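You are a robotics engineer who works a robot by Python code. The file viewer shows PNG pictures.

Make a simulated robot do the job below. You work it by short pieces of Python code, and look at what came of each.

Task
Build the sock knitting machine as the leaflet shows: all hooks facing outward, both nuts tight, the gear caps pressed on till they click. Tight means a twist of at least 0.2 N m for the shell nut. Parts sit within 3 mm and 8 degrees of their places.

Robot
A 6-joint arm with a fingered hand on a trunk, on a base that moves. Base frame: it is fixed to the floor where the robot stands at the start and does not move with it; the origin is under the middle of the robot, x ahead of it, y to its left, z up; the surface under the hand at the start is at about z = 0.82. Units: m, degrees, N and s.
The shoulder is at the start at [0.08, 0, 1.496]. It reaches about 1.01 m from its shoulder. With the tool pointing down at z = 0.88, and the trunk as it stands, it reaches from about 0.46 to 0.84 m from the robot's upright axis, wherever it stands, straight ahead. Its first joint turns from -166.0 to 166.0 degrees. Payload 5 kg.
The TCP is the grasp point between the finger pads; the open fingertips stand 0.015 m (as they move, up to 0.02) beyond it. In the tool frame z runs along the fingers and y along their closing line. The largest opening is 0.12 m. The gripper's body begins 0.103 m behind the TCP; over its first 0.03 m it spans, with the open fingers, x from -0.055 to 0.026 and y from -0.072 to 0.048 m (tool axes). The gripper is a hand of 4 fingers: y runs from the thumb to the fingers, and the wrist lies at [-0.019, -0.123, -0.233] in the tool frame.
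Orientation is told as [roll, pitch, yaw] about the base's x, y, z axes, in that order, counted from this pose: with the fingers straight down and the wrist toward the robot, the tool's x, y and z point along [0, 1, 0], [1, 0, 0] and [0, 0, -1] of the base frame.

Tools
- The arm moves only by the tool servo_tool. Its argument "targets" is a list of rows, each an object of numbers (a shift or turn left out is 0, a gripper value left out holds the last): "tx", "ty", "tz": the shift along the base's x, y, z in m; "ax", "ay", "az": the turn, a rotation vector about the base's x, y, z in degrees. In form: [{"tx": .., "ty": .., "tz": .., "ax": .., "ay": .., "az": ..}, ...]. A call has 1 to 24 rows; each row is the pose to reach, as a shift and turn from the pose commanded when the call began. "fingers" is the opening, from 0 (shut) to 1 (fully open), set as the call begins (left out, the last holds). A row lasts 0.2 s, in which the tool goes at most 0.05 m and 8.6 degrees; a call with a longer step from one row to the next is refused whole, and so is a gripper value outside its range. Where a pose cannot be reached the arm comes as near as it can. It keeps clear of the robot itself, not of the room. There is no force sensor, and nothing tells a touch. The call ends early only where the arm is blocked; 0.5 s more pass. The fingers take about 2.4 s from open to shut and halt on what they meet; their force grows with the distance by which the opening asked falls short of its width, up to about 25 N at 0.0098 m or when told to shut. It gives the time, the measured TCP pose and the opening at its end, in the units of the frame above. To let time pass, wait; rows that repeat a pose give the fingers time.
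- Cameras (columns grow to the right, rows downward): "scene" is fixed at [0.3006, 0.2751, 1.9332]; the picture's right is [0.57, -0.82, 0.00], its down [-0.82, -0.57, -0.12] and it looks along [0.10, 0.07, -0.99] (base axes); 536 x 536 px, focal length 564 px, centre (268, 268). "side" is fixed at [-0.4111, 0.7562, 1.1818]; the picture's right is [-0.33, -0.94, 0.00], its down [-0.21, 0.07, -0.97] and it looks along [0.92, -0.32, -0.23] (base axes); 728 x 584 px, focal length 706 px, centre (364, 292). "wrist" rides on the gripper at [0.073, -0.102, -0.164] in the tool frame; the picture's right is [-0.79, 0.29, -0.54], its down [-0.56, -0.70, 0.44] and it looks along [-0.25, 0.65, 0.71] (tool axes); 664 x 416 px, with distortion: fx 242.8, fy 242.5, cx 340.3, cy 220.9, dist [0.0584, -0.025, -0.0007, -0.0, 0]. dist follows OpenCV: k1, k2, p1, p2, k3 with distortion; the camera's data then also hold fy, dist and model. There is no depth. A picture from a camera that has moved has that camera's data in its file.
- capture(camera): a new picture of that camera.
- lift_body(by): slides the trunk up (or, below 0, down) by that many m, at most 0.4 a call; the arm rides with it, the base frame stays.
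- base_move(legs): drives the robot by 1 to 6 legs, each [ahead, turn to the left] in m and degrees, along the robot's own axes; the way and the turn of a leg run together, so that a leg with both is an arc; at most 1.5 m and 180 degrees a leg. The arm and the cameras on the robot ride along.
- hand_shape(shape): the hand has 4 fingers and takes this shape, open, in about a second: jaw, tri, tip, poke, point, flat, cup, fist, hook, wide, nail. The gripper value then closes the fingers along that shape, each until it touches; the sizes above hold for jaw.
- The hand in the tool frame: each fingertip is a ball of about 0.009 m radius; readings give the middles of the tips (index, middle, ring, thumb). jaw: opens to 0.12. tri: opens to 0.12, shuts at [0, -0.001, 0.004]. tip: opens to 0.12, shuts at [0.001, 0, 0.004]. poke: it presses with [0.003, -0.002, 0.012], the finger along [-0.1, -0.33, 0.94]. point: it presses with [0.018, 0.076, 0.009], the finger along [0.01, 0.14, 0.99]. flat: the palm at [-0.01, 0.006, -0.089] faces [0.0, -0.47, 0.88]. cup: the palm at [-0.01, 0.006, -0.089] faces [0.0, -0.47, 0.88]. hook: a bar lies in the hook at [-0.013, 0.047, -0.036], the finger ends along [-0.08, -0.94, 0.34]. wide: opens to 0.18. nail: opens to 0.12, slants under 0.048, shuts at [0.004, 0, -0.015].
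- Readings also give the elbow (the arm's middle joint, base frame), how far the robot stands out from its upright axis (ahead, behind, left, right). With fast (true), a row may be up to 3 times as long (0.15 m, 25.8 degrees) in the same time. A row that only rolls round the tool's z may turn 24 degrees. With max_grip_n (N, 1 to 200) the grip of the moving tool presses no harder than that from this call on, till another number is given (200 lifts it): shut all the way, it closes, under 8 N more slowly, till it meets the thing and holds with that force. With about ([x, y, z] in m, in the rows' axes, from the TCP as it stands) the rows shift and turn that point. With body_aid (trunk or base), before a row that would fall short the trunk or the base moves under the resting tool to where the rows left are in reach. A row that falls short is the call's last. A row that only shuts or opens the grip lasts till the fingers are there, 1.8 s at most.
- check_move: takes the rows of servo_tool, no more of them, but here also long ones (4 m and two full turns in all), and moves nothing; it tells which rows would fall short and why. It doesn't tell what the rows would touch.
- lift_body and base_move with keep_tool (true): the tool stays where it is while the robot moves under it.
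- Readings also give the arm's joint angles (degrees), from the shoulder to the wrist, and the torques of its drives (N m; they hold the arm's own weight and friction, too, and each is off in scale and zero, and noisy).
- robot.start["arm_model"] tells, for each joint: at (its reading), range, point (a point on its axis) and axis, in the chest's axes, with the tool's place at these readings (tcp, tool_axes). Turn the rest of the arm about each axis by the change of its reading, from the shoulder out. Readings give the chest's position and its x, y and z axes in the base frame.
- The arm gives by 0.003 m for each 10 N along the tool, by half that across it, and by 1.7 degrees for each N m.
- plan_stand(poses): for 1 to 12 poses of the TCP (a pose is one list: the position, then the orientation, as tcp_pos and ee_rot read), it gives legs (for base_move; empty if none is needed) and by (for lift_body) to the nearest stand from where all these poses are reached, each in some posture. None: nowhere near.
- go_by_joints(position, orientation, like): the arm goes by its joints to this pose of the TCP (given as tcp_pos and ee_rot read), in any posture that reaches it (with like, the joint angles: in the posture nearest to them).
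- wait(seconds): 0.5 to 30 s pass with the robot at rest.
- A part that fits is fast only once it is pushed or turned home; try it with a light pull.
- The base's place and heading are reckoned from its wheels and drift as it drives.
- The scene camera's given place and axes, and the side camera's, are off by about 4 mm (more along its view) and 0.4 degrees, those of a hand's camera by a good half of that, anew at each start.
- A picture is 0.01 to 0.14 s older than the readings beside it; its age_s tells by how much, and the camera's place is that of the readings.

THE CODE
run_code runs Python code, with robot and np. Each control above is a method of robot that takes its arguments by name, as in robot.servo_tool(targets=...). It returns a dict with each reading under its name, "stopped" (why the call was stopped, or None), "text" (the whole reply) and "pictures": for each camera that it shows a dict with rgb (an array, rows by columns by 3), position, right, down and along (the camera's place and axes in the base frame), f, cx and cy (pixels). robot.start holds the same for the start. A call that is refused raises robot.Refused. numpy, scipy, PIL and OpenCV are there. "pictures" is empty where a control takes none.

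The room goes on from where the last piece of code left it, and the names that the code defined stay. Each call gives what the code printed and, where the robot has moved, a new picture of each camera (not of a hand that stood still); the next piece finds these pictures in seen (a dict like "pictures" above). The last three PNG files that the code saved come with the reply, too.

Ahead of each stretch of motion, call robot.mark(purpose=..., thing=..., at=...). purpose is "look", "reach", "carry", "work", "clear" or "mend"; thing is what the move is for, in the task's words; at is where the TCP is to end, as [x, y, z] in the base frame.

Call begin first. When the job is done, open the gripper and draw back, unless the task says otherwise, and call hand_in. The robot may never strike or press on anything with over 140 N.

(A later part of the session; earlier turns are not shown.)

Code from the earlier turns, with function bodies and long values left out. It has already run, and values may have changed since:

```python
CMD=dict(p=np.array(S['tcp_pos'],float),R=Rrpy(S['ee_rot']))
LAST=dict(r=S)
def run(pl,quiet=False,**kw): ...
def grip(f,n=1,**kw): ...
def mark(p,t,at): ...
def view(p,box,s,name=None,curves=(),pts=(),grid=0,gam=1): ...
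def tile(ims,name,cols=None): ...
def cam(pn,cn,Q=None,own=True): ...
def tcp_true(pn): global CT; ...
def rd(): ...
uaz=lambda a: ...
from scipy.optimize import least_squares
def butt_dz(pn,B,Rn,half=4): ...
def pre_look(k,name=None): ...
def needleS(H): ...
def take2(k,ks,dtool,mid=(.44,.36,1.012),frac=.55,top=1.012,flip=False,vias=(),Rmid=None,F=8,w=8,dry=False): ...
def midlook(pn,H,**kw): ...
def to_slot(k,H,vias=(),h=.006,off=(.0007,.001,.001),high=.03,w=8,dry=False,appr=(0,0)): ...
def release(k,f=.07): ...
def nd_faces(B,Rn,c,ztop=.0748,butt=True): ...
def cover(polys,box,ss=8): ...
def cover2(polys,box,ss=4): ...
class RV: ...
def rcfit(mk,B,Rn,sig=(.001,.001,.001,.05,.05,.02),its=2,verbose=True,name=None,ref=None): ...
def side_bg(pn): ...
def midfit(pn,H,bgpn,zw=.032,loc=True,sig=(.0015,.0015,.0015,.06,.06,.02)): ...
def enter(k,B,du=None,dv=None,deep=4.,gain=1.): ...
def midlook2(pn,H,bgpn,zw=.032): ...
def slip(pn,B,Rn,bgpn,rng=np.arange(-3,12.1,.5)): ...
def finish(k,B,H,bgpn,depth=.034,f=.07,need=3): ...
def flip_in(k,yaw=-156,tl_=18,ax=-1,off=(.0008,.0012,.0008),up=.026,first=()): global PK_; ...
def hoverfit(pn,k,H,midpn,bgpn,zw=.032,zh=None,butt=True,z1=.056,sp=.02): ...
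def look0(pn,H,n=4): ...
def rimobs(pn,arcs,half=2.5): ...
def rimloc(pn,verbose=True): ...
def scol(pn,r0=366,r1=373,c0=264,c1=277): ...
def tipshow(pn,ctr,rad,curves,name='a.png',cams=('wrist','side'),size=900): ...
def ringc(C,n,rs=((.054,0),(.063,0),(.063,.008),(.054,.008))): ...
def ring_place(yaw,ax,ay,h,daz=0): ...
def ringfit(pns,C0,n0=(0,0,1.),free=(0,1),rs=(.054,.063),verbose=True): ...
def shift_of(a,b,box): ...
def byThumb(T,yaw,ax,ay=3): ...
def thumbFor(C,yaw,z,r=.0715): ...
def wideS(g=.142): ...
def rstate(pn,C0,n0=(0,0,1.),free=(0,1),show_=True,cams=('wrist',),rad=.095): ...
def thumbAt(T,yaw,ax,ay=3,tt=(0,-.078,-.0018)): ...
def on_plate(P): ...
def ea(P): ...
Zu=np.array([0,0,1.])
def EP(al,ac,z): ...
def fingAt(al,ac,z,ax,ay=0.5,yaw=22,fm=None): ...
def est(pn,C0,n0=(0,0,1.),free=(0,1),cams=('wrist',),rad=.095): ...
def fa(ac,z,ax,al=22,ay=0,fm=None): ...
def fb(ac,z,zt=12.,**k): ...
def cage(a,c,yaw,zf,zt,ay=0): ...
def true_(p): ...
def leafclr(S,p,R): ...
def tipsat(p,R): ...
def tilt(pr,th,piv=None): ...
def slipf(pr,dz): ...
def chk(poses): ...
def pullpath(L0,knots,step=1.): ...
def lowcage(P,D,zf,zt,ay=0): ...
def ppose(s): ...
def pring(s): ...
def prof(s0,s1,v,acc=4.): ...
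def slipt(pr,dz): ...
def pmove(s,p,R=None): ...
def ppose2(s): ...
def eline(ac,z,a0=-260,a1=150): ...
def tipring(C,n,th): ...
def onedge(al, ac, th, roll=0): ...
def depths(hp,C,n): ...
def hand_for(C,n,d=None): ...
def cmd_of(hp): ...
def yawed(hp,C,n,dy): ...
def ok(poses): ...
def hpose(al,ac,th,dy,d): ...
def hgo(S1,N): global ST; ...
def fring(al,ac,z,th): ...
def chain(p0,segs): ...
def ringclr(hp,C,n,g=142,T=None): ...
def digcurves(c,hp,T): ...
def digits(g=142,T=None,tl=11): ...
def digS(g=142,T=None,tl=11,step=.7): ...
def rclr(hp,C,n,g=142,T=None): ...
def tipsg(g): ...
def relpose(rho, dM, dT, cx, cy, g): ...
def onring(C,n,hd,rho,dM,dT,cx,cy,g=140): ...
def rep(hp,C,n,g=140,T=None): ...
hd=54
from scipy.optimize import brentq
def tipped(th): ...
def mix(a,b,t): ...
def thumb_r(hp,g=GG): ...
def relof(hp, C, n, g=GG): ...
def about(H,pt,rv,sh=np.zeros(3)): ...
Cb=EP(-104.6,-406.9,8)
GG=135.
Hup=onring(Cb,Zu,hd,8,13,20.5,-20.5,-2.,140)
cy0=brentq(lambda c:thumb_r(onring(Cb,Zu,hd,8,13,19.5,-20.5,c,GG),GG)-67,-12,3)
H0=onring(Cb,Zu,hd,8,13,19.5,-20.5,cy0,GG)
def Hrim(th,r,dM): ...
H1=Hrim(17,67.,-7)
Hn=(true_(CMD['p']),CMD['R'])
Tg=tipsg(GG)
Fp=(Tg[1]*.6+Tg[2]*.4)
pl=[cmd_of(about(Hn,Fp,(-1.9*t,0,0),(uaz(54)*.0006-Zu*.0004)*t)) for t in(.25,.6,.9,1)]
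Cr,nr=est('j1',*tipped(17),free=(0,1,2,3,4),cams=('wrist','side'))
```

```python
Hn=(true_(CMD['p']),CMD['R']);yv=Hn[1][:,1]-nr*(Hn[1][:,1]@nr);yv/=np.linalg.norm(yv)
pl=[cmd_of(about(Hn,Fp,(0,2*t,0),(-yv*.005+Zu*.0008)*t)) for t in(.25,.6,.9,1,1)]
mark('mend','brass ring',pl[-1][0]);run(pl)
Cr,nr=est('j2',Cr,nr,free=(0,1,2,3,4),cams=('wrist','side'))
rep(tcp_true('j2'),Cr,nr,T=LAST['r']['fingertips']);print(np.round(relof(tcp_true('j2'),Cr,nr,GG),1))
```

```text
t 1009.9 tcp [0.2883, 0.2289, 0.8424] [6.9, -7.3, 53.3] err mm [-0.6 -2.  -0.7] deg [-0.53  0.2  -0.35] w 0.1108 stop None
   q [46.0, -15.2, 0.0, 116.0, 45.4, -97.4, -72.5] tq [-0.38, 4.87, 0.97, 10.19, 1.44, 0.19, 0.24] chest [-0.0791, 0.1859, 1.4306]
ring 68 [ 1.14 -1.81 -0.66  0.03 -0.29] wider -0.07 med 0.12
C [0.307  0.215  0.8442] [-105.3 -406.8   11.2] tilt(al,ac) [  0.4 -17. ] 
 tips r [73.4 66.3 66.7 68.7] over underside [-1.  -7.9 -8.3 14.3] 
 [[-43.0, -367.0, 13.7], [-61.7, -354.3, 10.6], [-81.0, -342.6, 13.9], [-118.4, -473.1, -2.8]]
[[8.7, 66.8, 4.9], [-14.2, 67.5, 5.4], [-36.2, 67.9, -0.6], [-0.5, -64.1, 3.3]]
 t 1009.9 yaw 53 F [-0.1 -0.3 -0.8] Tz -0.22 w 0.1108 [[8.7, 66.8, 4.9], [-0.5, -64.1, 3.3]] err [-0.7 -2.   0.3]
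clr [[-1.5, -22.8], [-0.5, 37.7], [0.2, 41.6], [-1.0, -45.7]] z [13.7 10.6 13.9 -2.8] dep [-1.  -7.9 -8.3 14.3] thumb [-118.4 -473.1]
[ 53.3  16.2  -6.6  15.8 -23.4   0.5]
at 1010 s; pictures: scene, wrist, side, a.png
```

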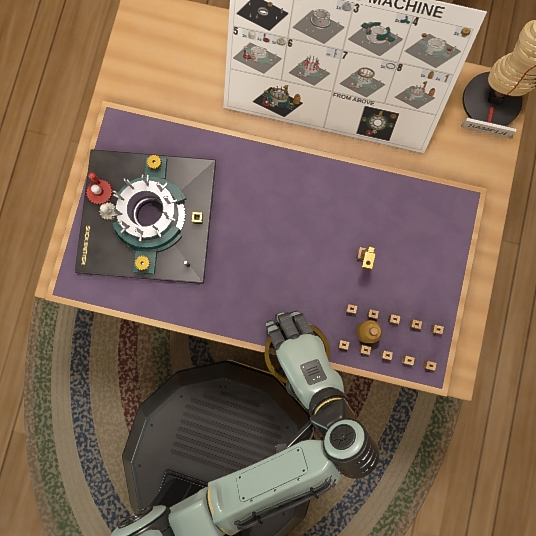

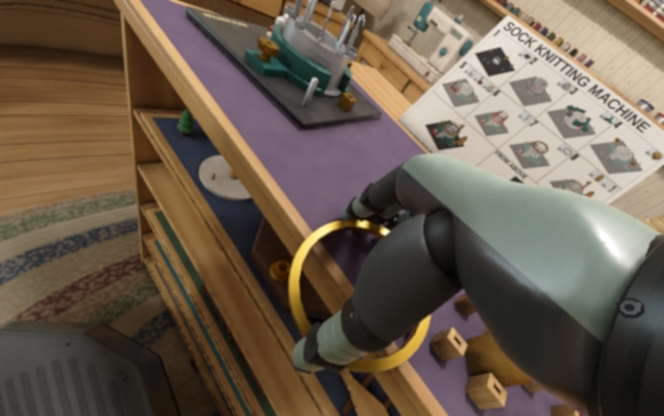

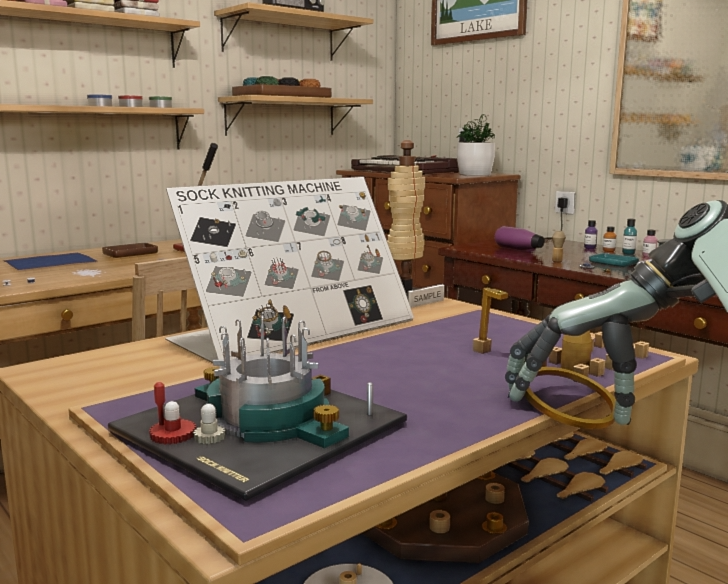

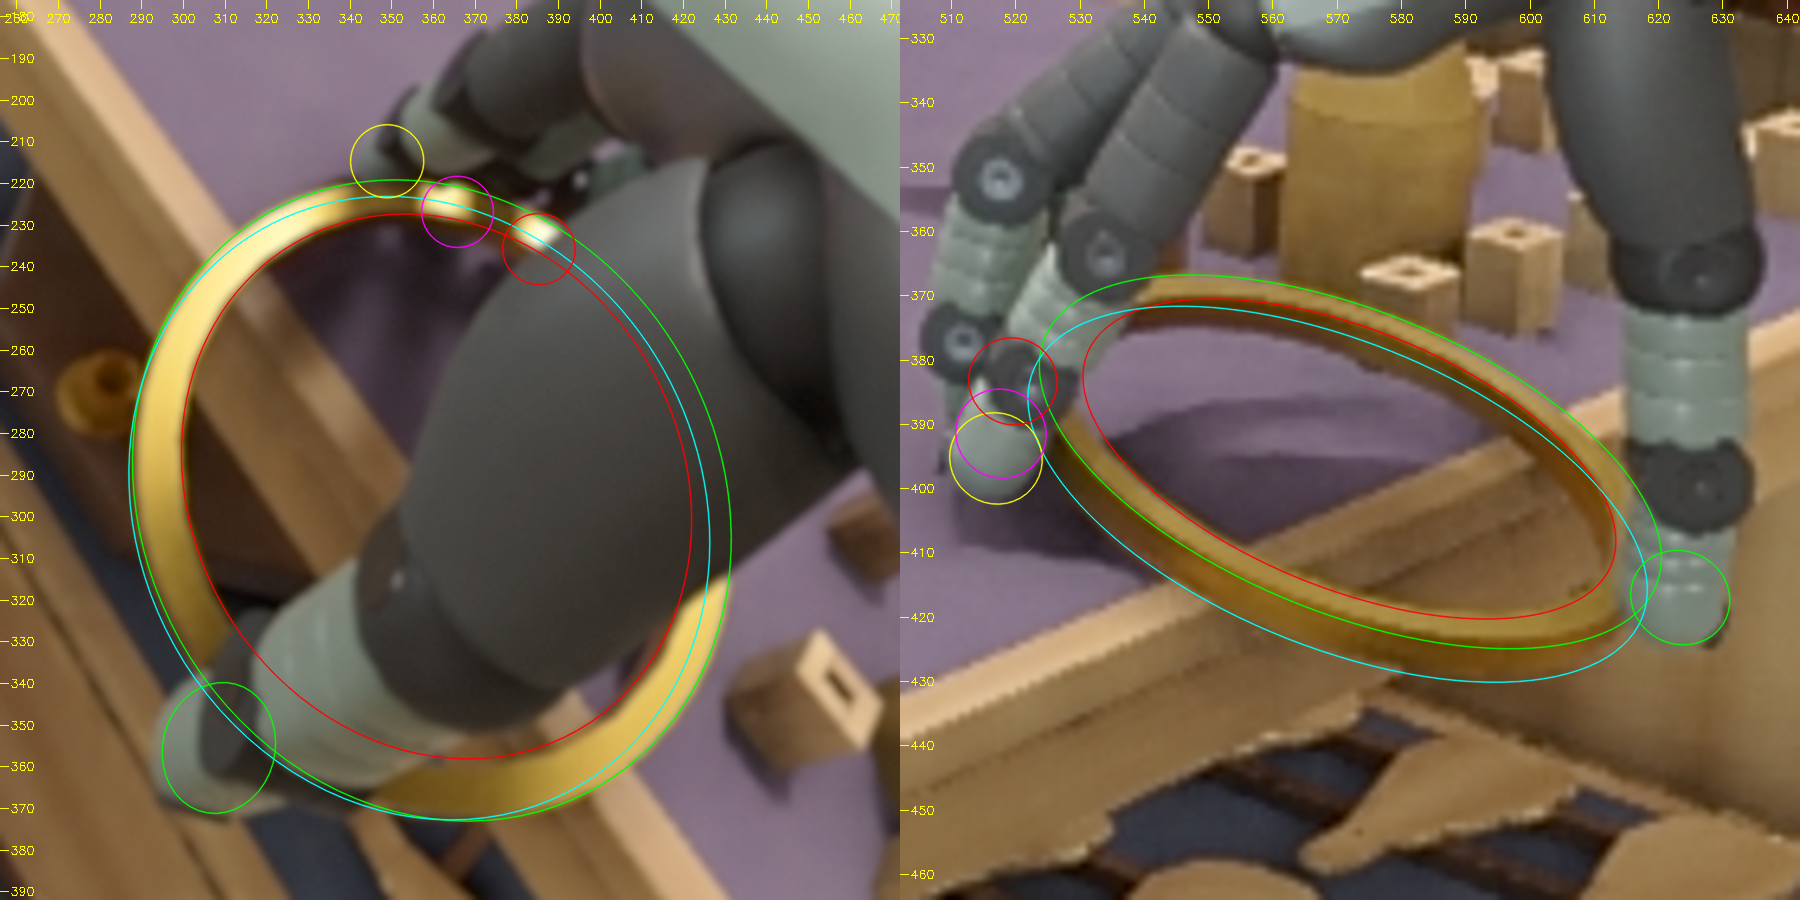

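```python
Hn=(true_(CMD['p']),CMD['R']);yv=Hn[1][:,1]-nr*(Hn[1][:,1]@nr);yv/=np.linalg.norm(yv)
pl=[cmd_of(about(Hn,Fp,(a,0,0),(-yv*.0026+Zu*.0008)*t)) for t,a in((.4,0),(.85,.1),(1,.45),(1,.8),(1,.8))]
mark('mend','brass ring',pl[-1][0]);run(pl)
Cr,nr=est('j3',Cr,nr,free=(0,1,2,3,4),cams=('wrist','side'))
rep(tcp_true('j3'),Cr,nr,T=LAST['r']['fingertips']);print(np.round(relof(tcp_true('j3'),Cr,nr,GG),1))
```

```text
t 1011.2 tcp [0.2876, 0.2276, 0.8431] [7.0, -6.9, 53.3] err mm [ 0.1 -1.1 -1.1] deg [-0.15  0.05 -0.43] w 0.1123 stop None
   q [46.3, -15.0, 0.0, 116.2, 45.0, -98.1, -72.3] tq [-0.48, 4.76, 1.02, 9.8, 1.68, 0.07, 0.12] chest [-0.0792, 0.1858, 1.4306]
ring 74 [-2.2  -3.09 -0.98  0.2  -0.46] wider 0.01 med 0.16
C [0.3048 0.2119 0.8432] [-107.3 -410.    10.2] tilt(al,ac) [  0.3 -17.5] 
 tips r [73.9 66.4 66.  70.1] over underside [-0.1 -5.3 -9.2 17.9] 
 [[-45.4, -369.2, 14.4], [-64.3, -357.8, 12.7], [-83.5, -346.1, 12.4], [-121.8, -478.4, -1.2]]
[[8.7, 66.8, 4.9], [-13.5, 66.5, 3.8], [-35.8, 66.5, 1.3], [0.2, -67.1, 3.2]]
 t 1011.2 yaw 53 F [ 0.   0.5 -0.3] Tz -0.03 w 0.1123 [[8.7, 66.8, 4.9], [0.2, -67.1, 3.2]] err [-0.8 -0.9  0.9]
clr [[-0.6, -22.2], [-2.0, 36.9], [0.3, 40.0], [2.6, -52.9]] z [14.4 12.7 12.4 -1.2] dep [-0.1 -5.3 -9.2 17.9] thumb [-121.8 -478.4]
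[ 53.4  16.6  -5.8  18.8 -22.2  -0.8]
at 1011 s; pictures: scene, wrist, side, a.png
```

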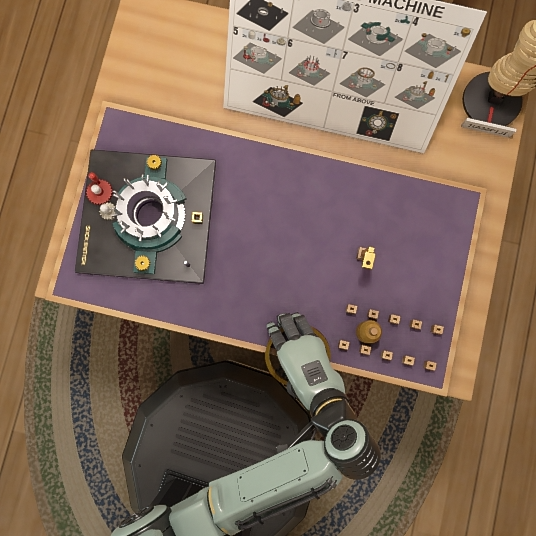

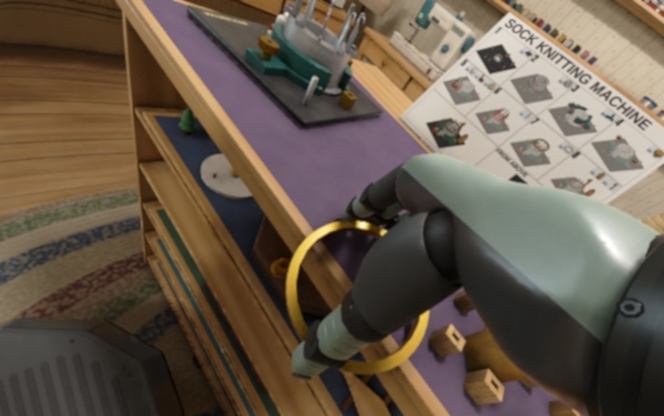

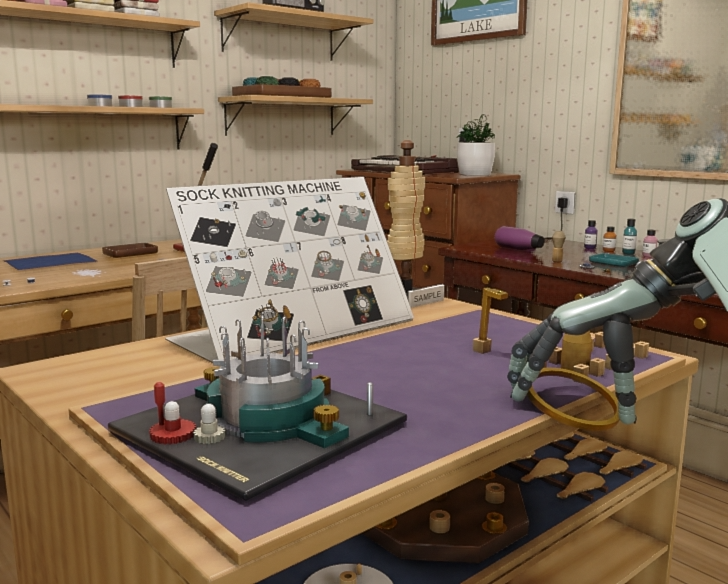

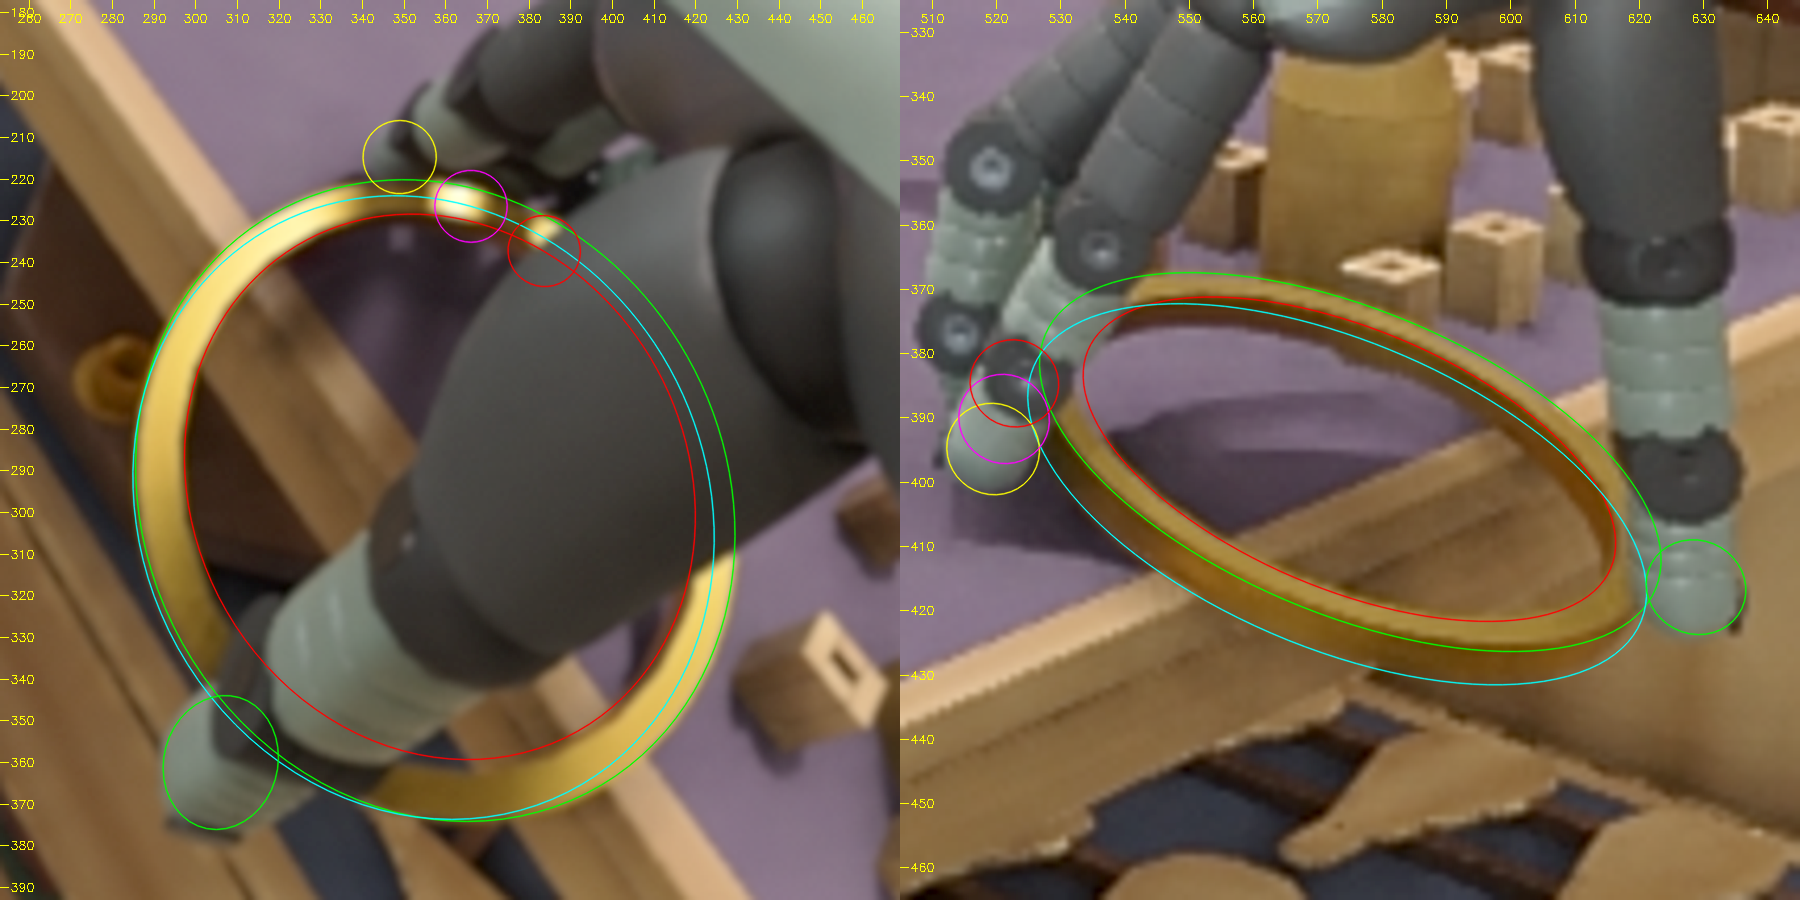

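```python
Hn=(true_(CMD['p']),CMD['R'])
pl=[cmd_of(about(Hn,Fp,(-6.6*t,.8*t,0))) for t in(.08,.27,.52,.77,.94,1)]
mark('mend','brass ring',pl[-1][0]);run(pl,quiet=True)
grip(.61,2,max_grip_n=7)
Cr,nr=est('j4',Cr,nr,free=(0,1,2,3,4),cams=('wrist','side'))
rep(tcp_true('j4'),Cr,nr,T=LAST['r']['fingertips']);print(np.round(relof(tcp_true('j4'),Cr,nr,GG),1))
```

```text
t 1014.0 tcp [0.2861, 0.2293, 0.8371] [8.0, -13.3, 52.7] err mm [-1.3 -0.8  0.2] deg [-0.24  0.18 -0.15] w 0.1126 stop None
   q [50.9, -15.4, 0.0, 112.2, 51.3, -97.7, -77.4] tq [-0.62, 4.82, 0.94, 9.64, 2.07, 0.62, 0.2] chest [-0.0807, 0.1857, 1.4302]
ring 51 [-1.78 -0.59  0.77  2.85 -6.65] wider 0.11 med 0.14
C [0.303  0.2113 0.844 ] [-107.2 -411.9   11. ] tilt(al,ac) [  0.2 -24.2] 
 tips r [70.7 63.4 60.1 69.2] over underside [ -5.9 -13.1 -15.3  12.1] 
 [[-46.8, -372.7, 13.6], [-65.4, -359.8, 11.8], [-85.9, -351.1, 13.5], [-116.8, -475.8, -14.3]]
[[8.2, 61.6, 6.1], [-14.5, 62.8, 5.1], [-36.0, 60.3, -0.3], [0.7, -65.8, 3.5]]
 t 1014.0 yaw 53 F [-1.3  2.9  1.2] Tz -0.33 w 0.1126 [[8.2, 61.6, 6.1], [0.7, -65.8, 3.5]] err [ 0.6 -1.3 -0.5]
clr [[-6.3, -19.7], [0.6, 39.6], [0.1, 42.0], [-2.0, -31.9]] z [ 13.6  11.8  13.5 -14.3] dep [ -5.9 -13.1 -15.3  12.1] thumb [-116.8 -475.8]
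[ 52.   20.8 -12.7  13.2 -24.1  -1.4]
at 1014 s; pictures: scene, wrist, side, a.png
```

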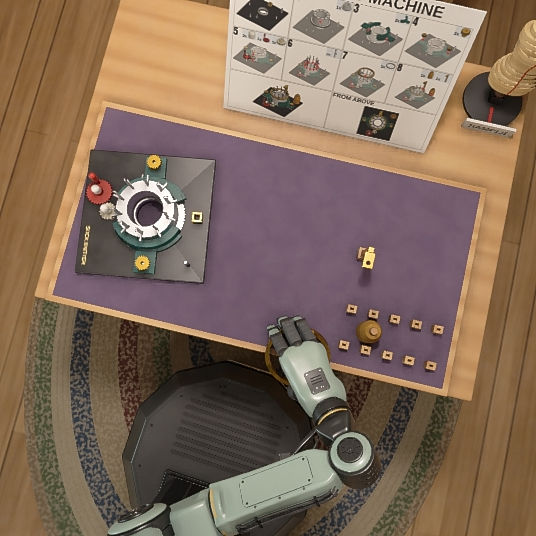

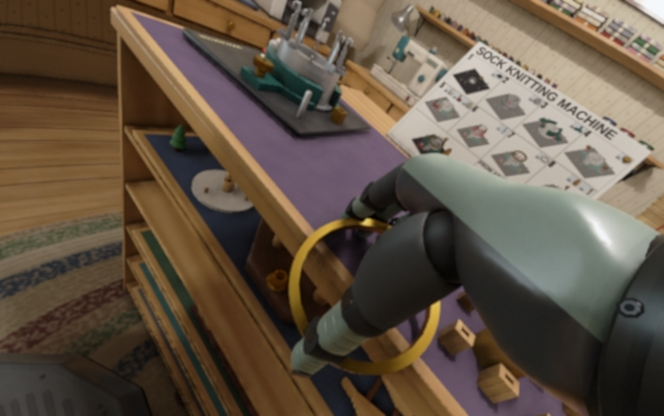

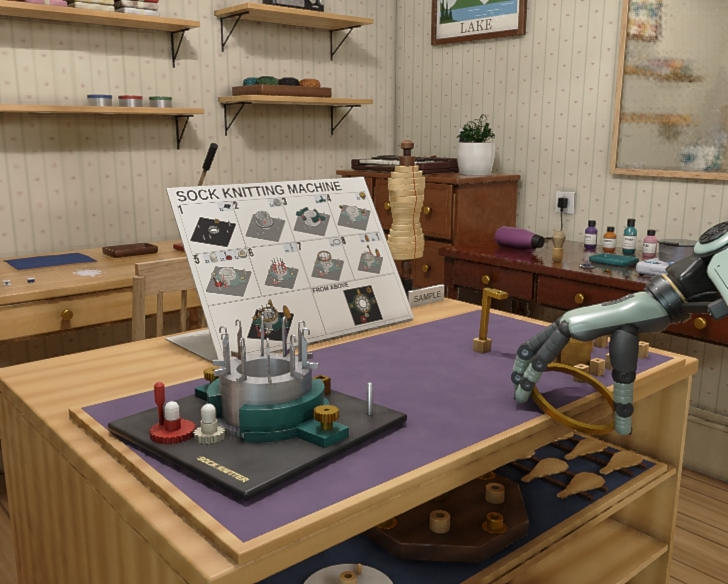

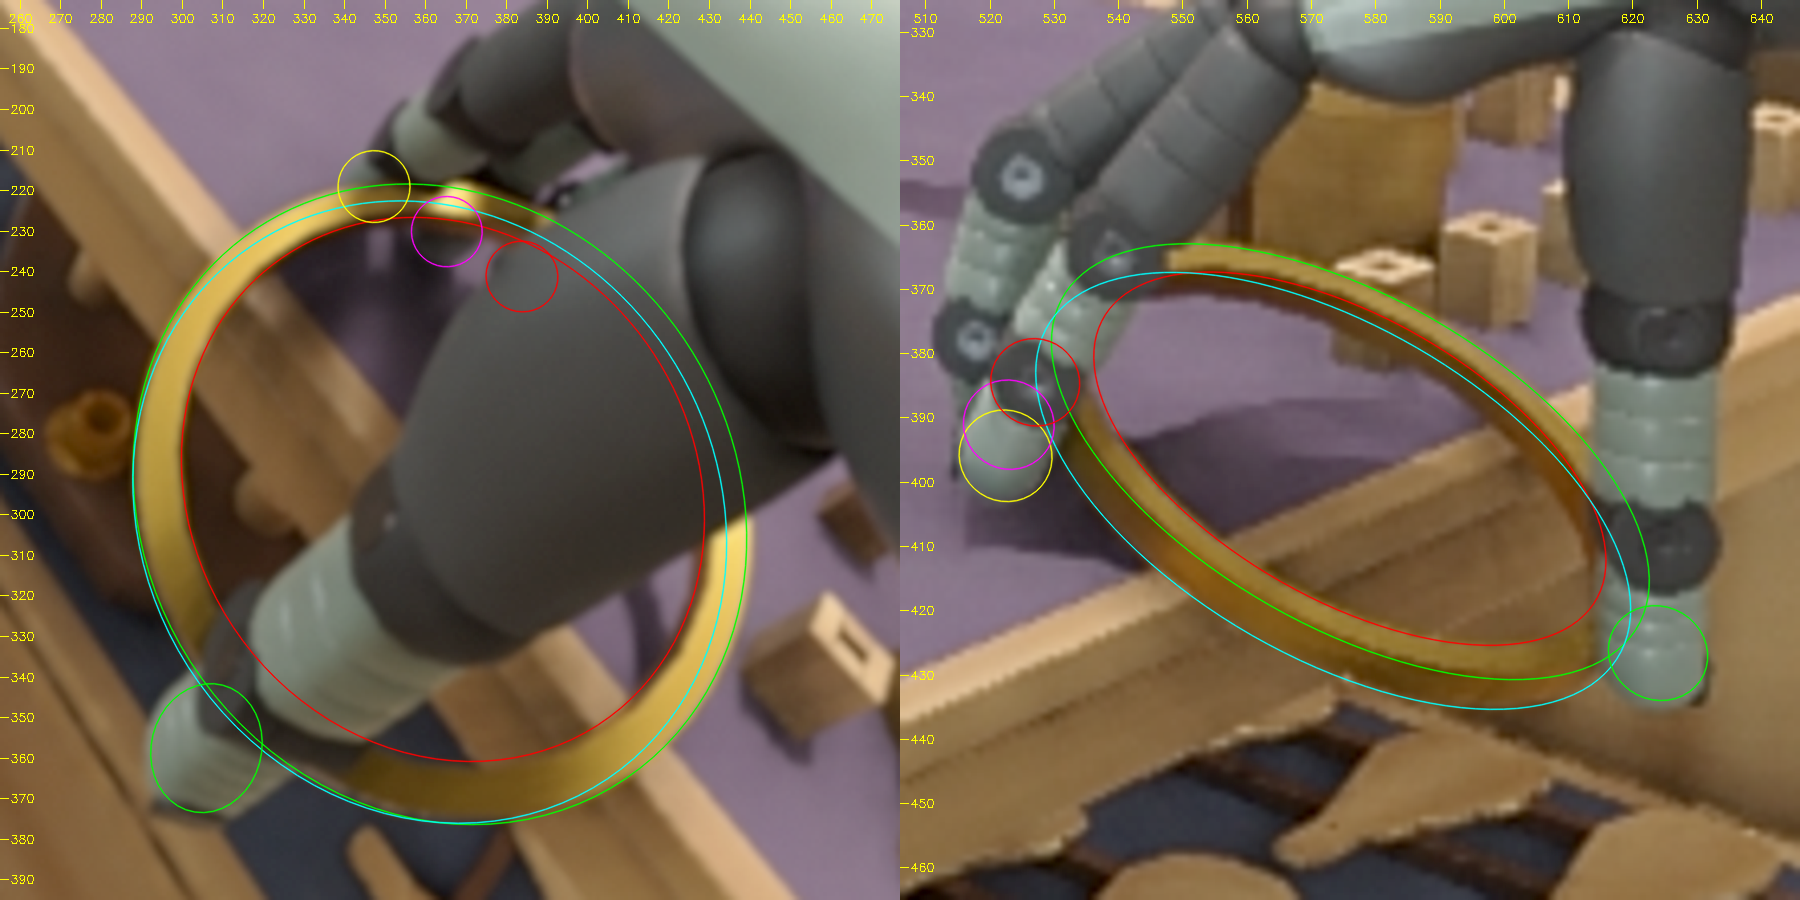

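```python
grip(.655,3)
Cr,nr=est('j5',*onedge(-107.2,-411.5,20),free=(0,1,2,3,4),cams=('wrist','side'))
rep(tcp_true('j5'),Cr,nr,T=LAST['r']['fingertips']);print(np.round(relof(tcp_true('j5'),Cr,nr,GG),1))
```

```text
t 1015.5 tcp [0.2869, 0.2298, 0.8368] [8.0, -13.5, 52.7] err mm [-0.5 -0.3 -0.1] deg [-0.08  0.05 -0.15] w 0.1172 stop None
   q [50.8, -15.4, 0.0, 112.1, 51.3, -97.5, -77.3] tq [-0.4, 3.95, 0.96, 9.66, 1.71, 0.11, 0.1] chest [-0.0803, 0.1858, 1.4302]
ring 60 [ 0.25 -0.71 -0.77  1.44 -4.59] wider -0.04 med 0.16
C [0.3036 0.2107 0.8435] [-107.9 -411.5   10.5] tilt(al,ac) [  0.4 -24. ] 
 tips r [73.2 65.2 62.6 72.8] over underside [ -5.9 -13.5 -16.1  11.7] 
 [[-46.5, -369.6, 14.1], [-64.9, -358.1, 11.2], [-84.5, -348.7, 12.8], [-118.9, -478.4, -16.3]]
[[7.8, 64.5, 5.5], [-14.1, 64.4, 5.3], [-35.3, 62.9, 0.3], [1.0, -69.5, 3.9]]
 t 1015.5 yaw 53 F [-0.2  0.5  0.5] Tz -0.15 w 0.1172 [[7.8, 64.5, 5.5], [1.0, -69.5, 3.9]] err [ 0.2 -0.5 -0. ]
clr [[-4.0, -25.3], [2.3, 38.3], [2.5, 43.7], [1.0, -27.4]] z [ 14.1  11.2  12.8 -16.3] dep [ -5.9 -13.5 -16.1  11.7] thumb [-118.9 -478.4]
[ 52.   20.9 -12.7  12.6 -24.2  -1.5]
at 1016 s; pictures: scene, wrist, side, a.png
```

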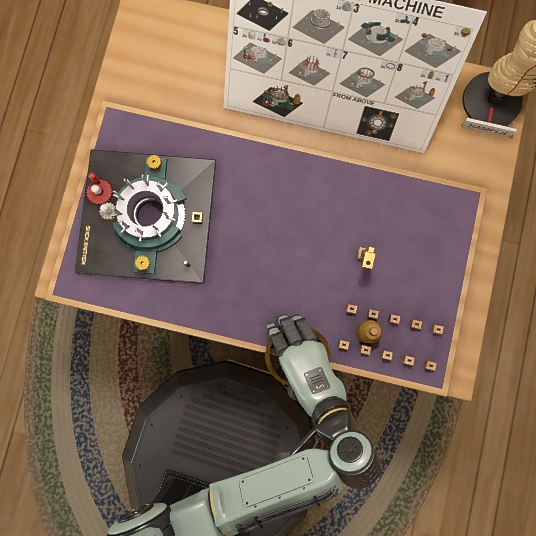

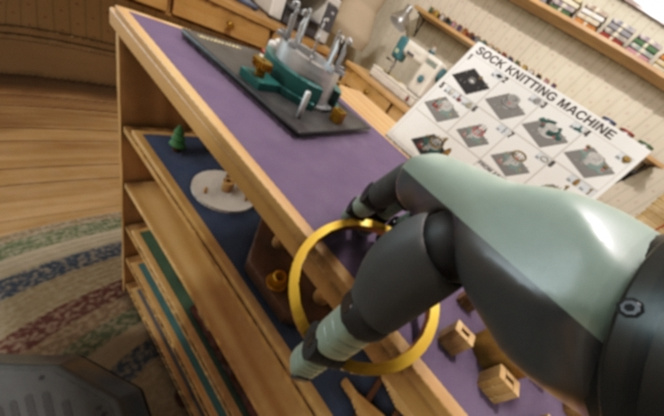

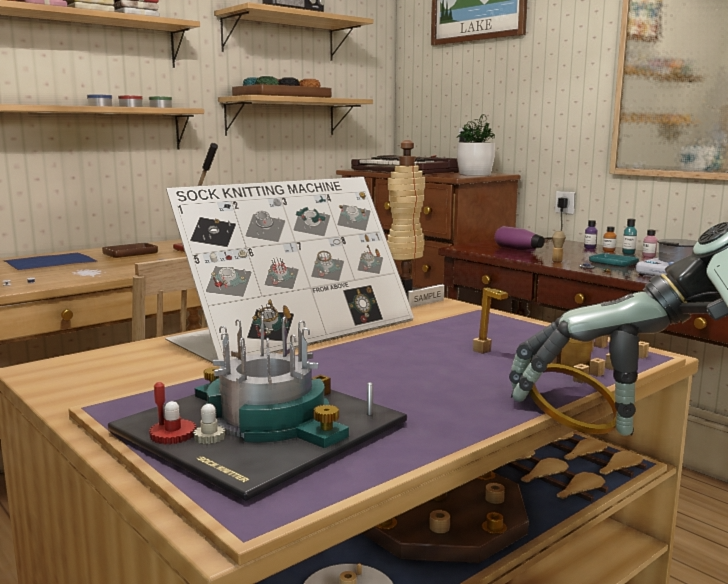

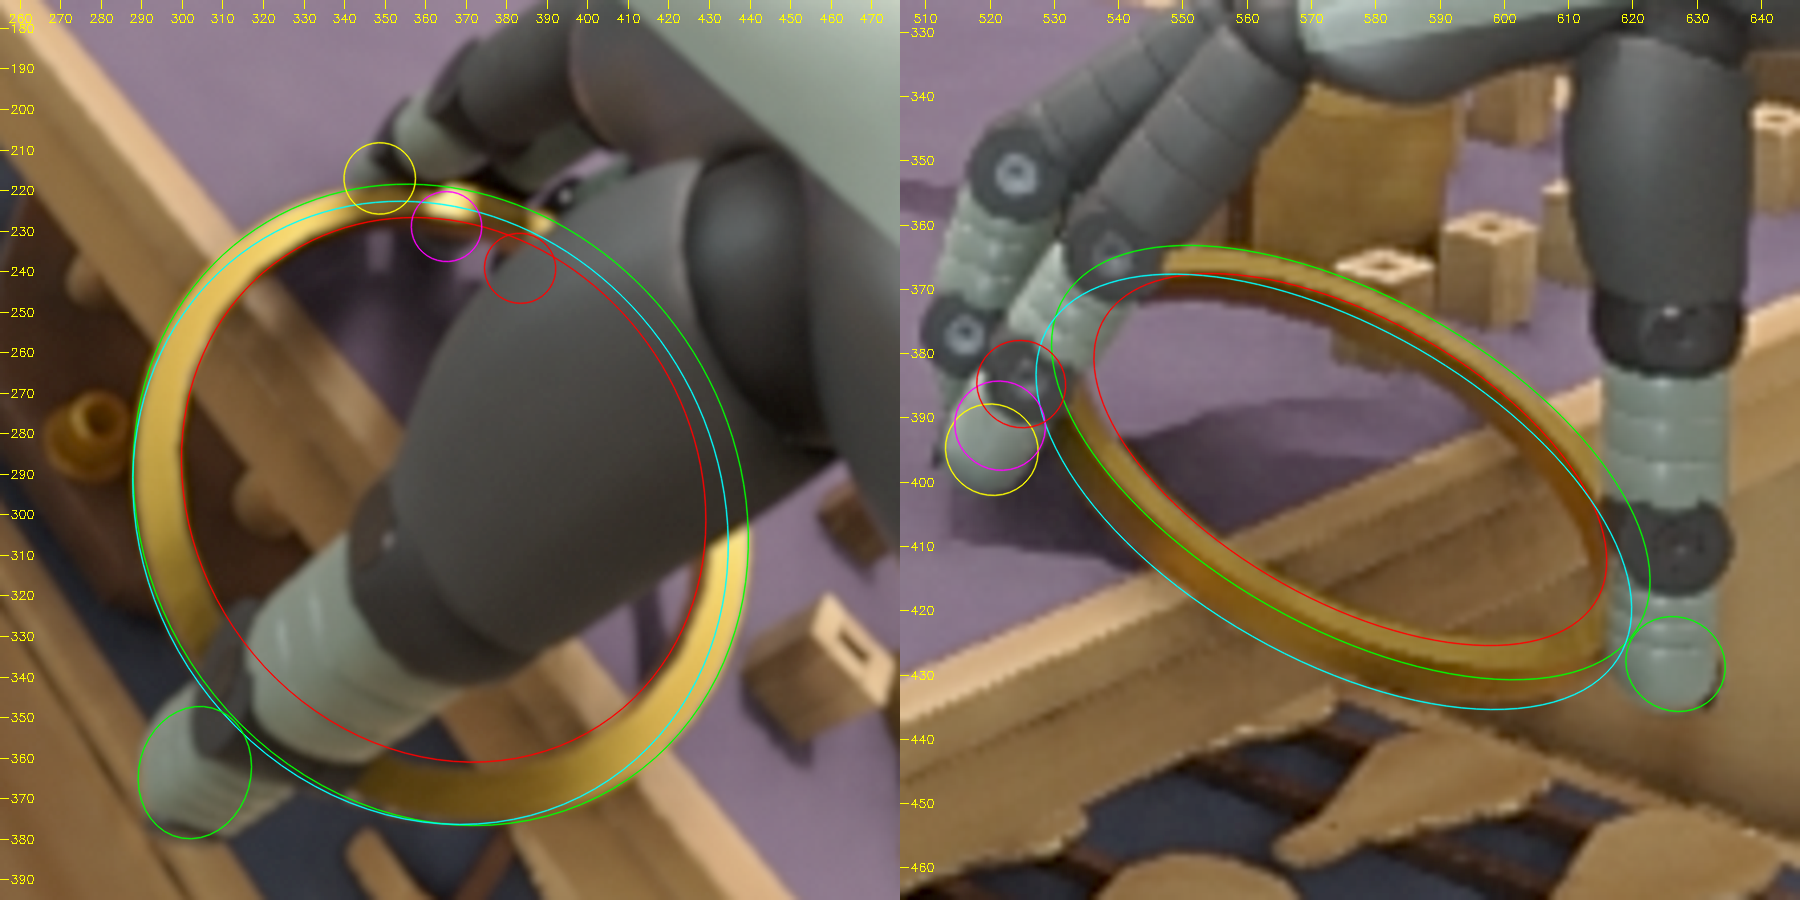

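```python
Hn=(true_(CMD['p']),CMD['R']);Fk=np.array([-5,64,-9.])*1e-3
pl=[cmd_of(about(Hn,Fk,(-3.*t,0,0))) for t in(.12,.4,.72,.93,1)]
print(tipsat(*pl[-1]))
mark('mend','brass ring',pl[-1][0]);run(pl)
Cr,nr=est('j6',Cr,nr,free=(0,1,2,3,4),cams=('wrist','side'))
rep(tcp_true('j6'),Cr,nr,T=LAST['r']['fingertips']);print(np.round(relof(tcp_true('j6'),Cr,nr,GG),1))
```

```text
[[-44.3, -366.5, 17.2], [-62.5, -354.8, 13.5], [-84.1, -348.6, 13.3], [-118.4, -477.2, -22.0]]
t 1017.0 tcp [0.2859, 0.2285, 0.8346] [8.1, -16.1, 52.1] err mm [-1.9 -2.9  0.8] deg [-0.38  0.27 -0.32] w 0.1099 stop None
   q [52.9, -15.6, 0.0, 110.3, 54.0, -97.4, -79.8] tq [-0.04, 4.63, 1.16, 9.33, 0.97, 0.19, -0.01] chest [-0.0804, 0.186, 1.4303]
ring 54 [-0.67 -0.74 -0.97 -1.36  3.46] wider 0.11 med 0.14
C [0.303  0.21   0.8425] [-108.4 -412.4    9.5] tilt(al,ac) [  0.3 -20.6] 
 tips r [73.1 66.2 64.5 72.8] over underside [ -3.   -9.4 -11.3   3.1] 
 [[-45.7, -373.2, 12.4], [-64.9, -359.6, 11.0], [-85.2, -349.3, 13.0], [-116.6, -478.1, -21.0]]
[[9.4, 62.7, 6.7], [-14.1, 64.4, 5.3], [-36.2, 63.7, -0.2], [1.5, -67.9, 2.2]]
 t 1017.0 yaw 52 F [-1.4 -2.   1.2] Tz -0.18 w 0.1099 [[9.4, 62.7, 6.7], [1.5, -67.9, 2.2]] err [ 0.  -3.1 -1.8]
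clr [[-4.1, -27.2], [-0.2, 33.4], [-0.2, 34.5], [-2.0, -20.8]] z [ 12.4  11.   13.  -21. ] dep [ -3.   -9.4 -11.3   3.1] thumb [-116.6 -478.1]
[ 50.8  18.9  -8.3   2.5 -25.7  -0.7]
at 1021 s; pictures: scene, wrist, side, a.png
```

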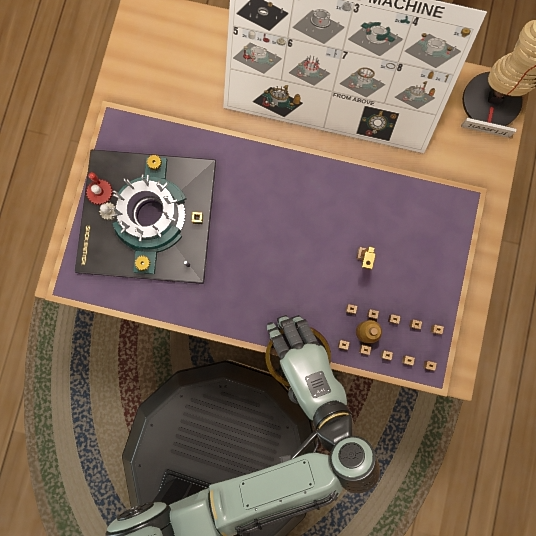

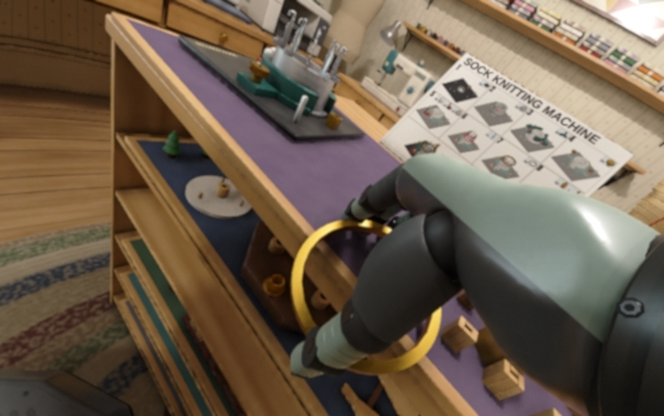

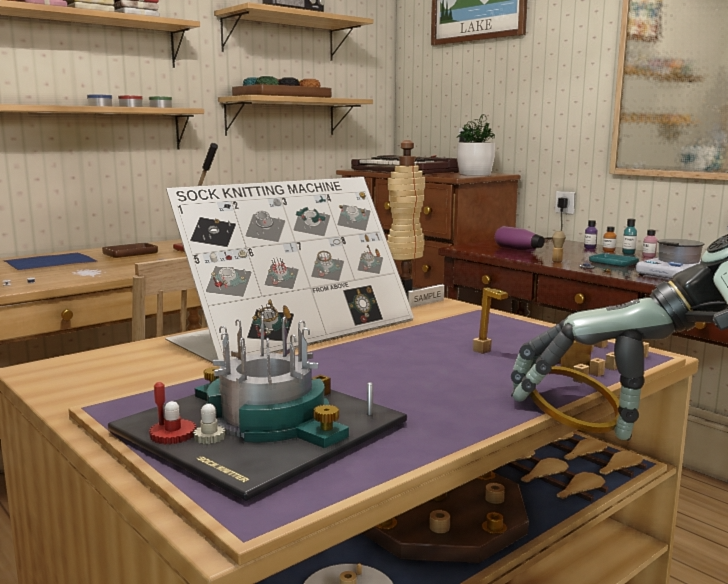

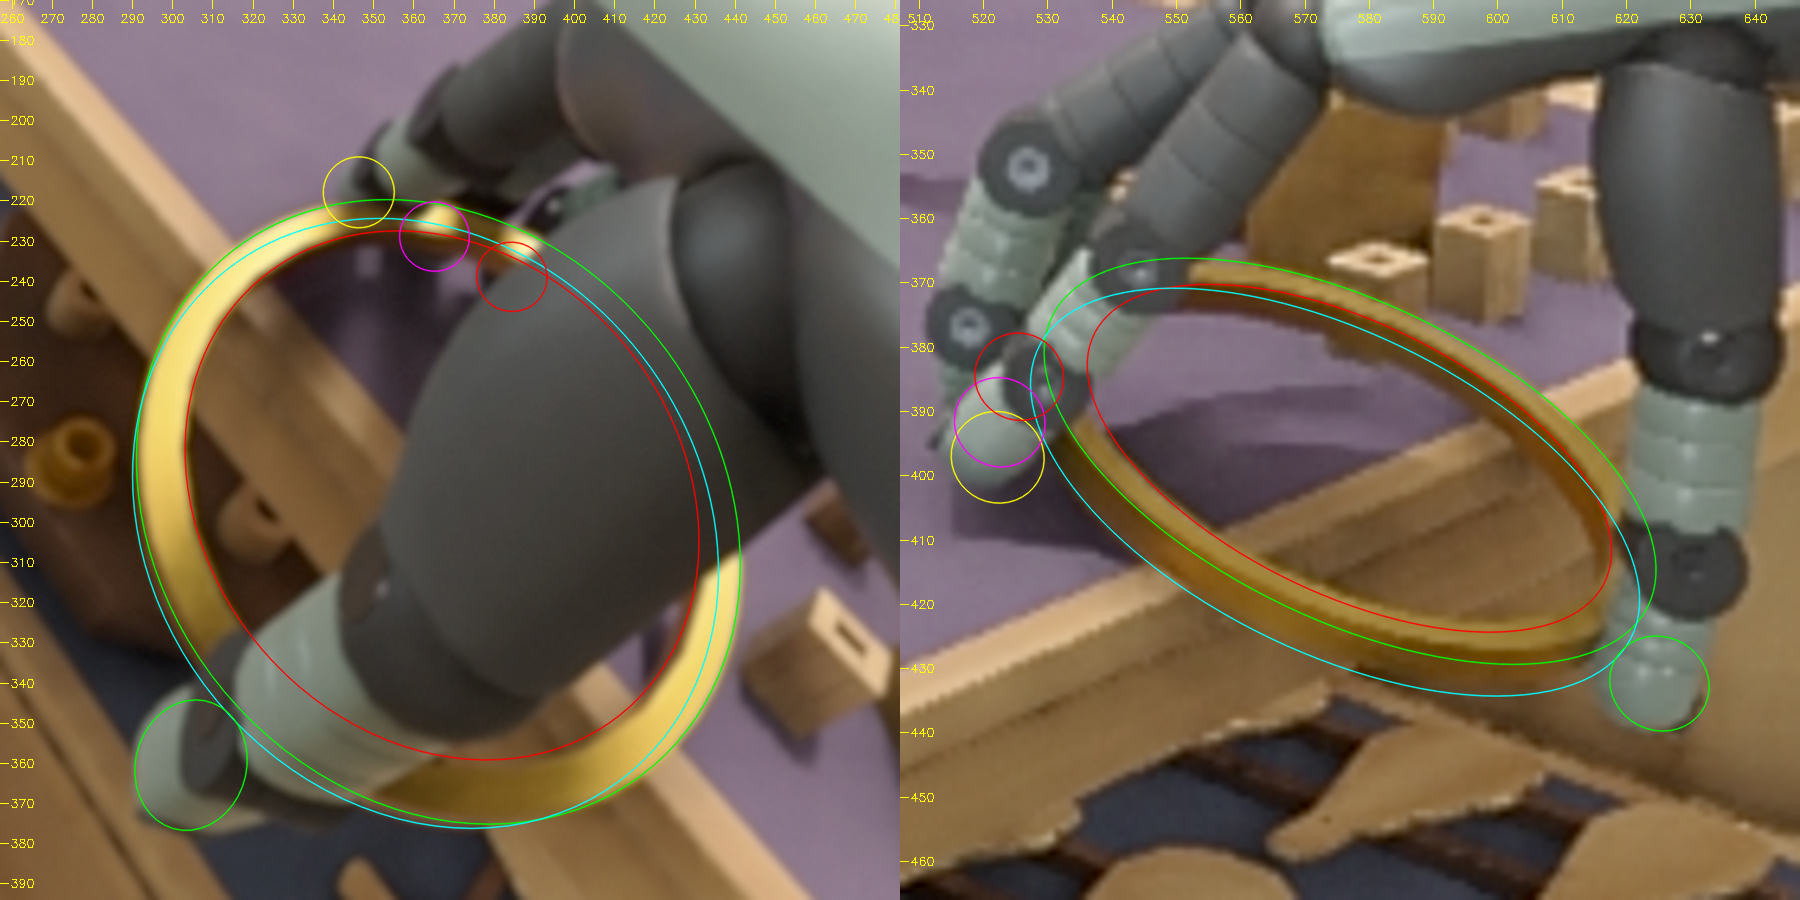

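```python
Cr,nr=est('j7',Cr,nr,free=(0,1,2,3,4),cams=('wrist','side'))
tile([view(cam(pn,'side'),(500,335,650,450),6.6,gam=.7,grid=10) for pn in('j6','j7')],'b.png')
r=robot.capture(camera='wrist');print({k:v for k,v in r.items() if k not in('pictures',)})
```

```text
ring 50 [ 0.49 -0.3   0.25  0.15 -0.28] wider 0.04 med 0.1
C [0.3034 0.2097 0.8428] [-108.8 -412.1    9.8] tilt(al,ac) [  0.3 -20.9] 
 tips r [73.2 66.3 64.7 72.5] over underside [ -3.8 -10.1 -12.    3.2] 
 [[-46.3, -372.4, 12.3], [-65.5, -358.7, 11.0], [-85.8, -348.5, 13.0], [-117.0, -477.4, -21.0]]
[[9.4, 62.7, 6.7], [-14.1, 64.4, 5.3], [-36.2, 63.7, -0.2], [1.5, -67.9, 2.2]]
 t 1017.0 yaw 52 F [-1.4 -2.   1.2] Tz -0.18 w 0.1099 [[9.4, 62.7, 6.7], [1.5, -67.9, 2.2]] err [ 0.  -3.1 -1.8]
{'stopped': None, 'text': 'taken', 'taken': ''}
at 1028 s; pictures: a.png, b.png
```

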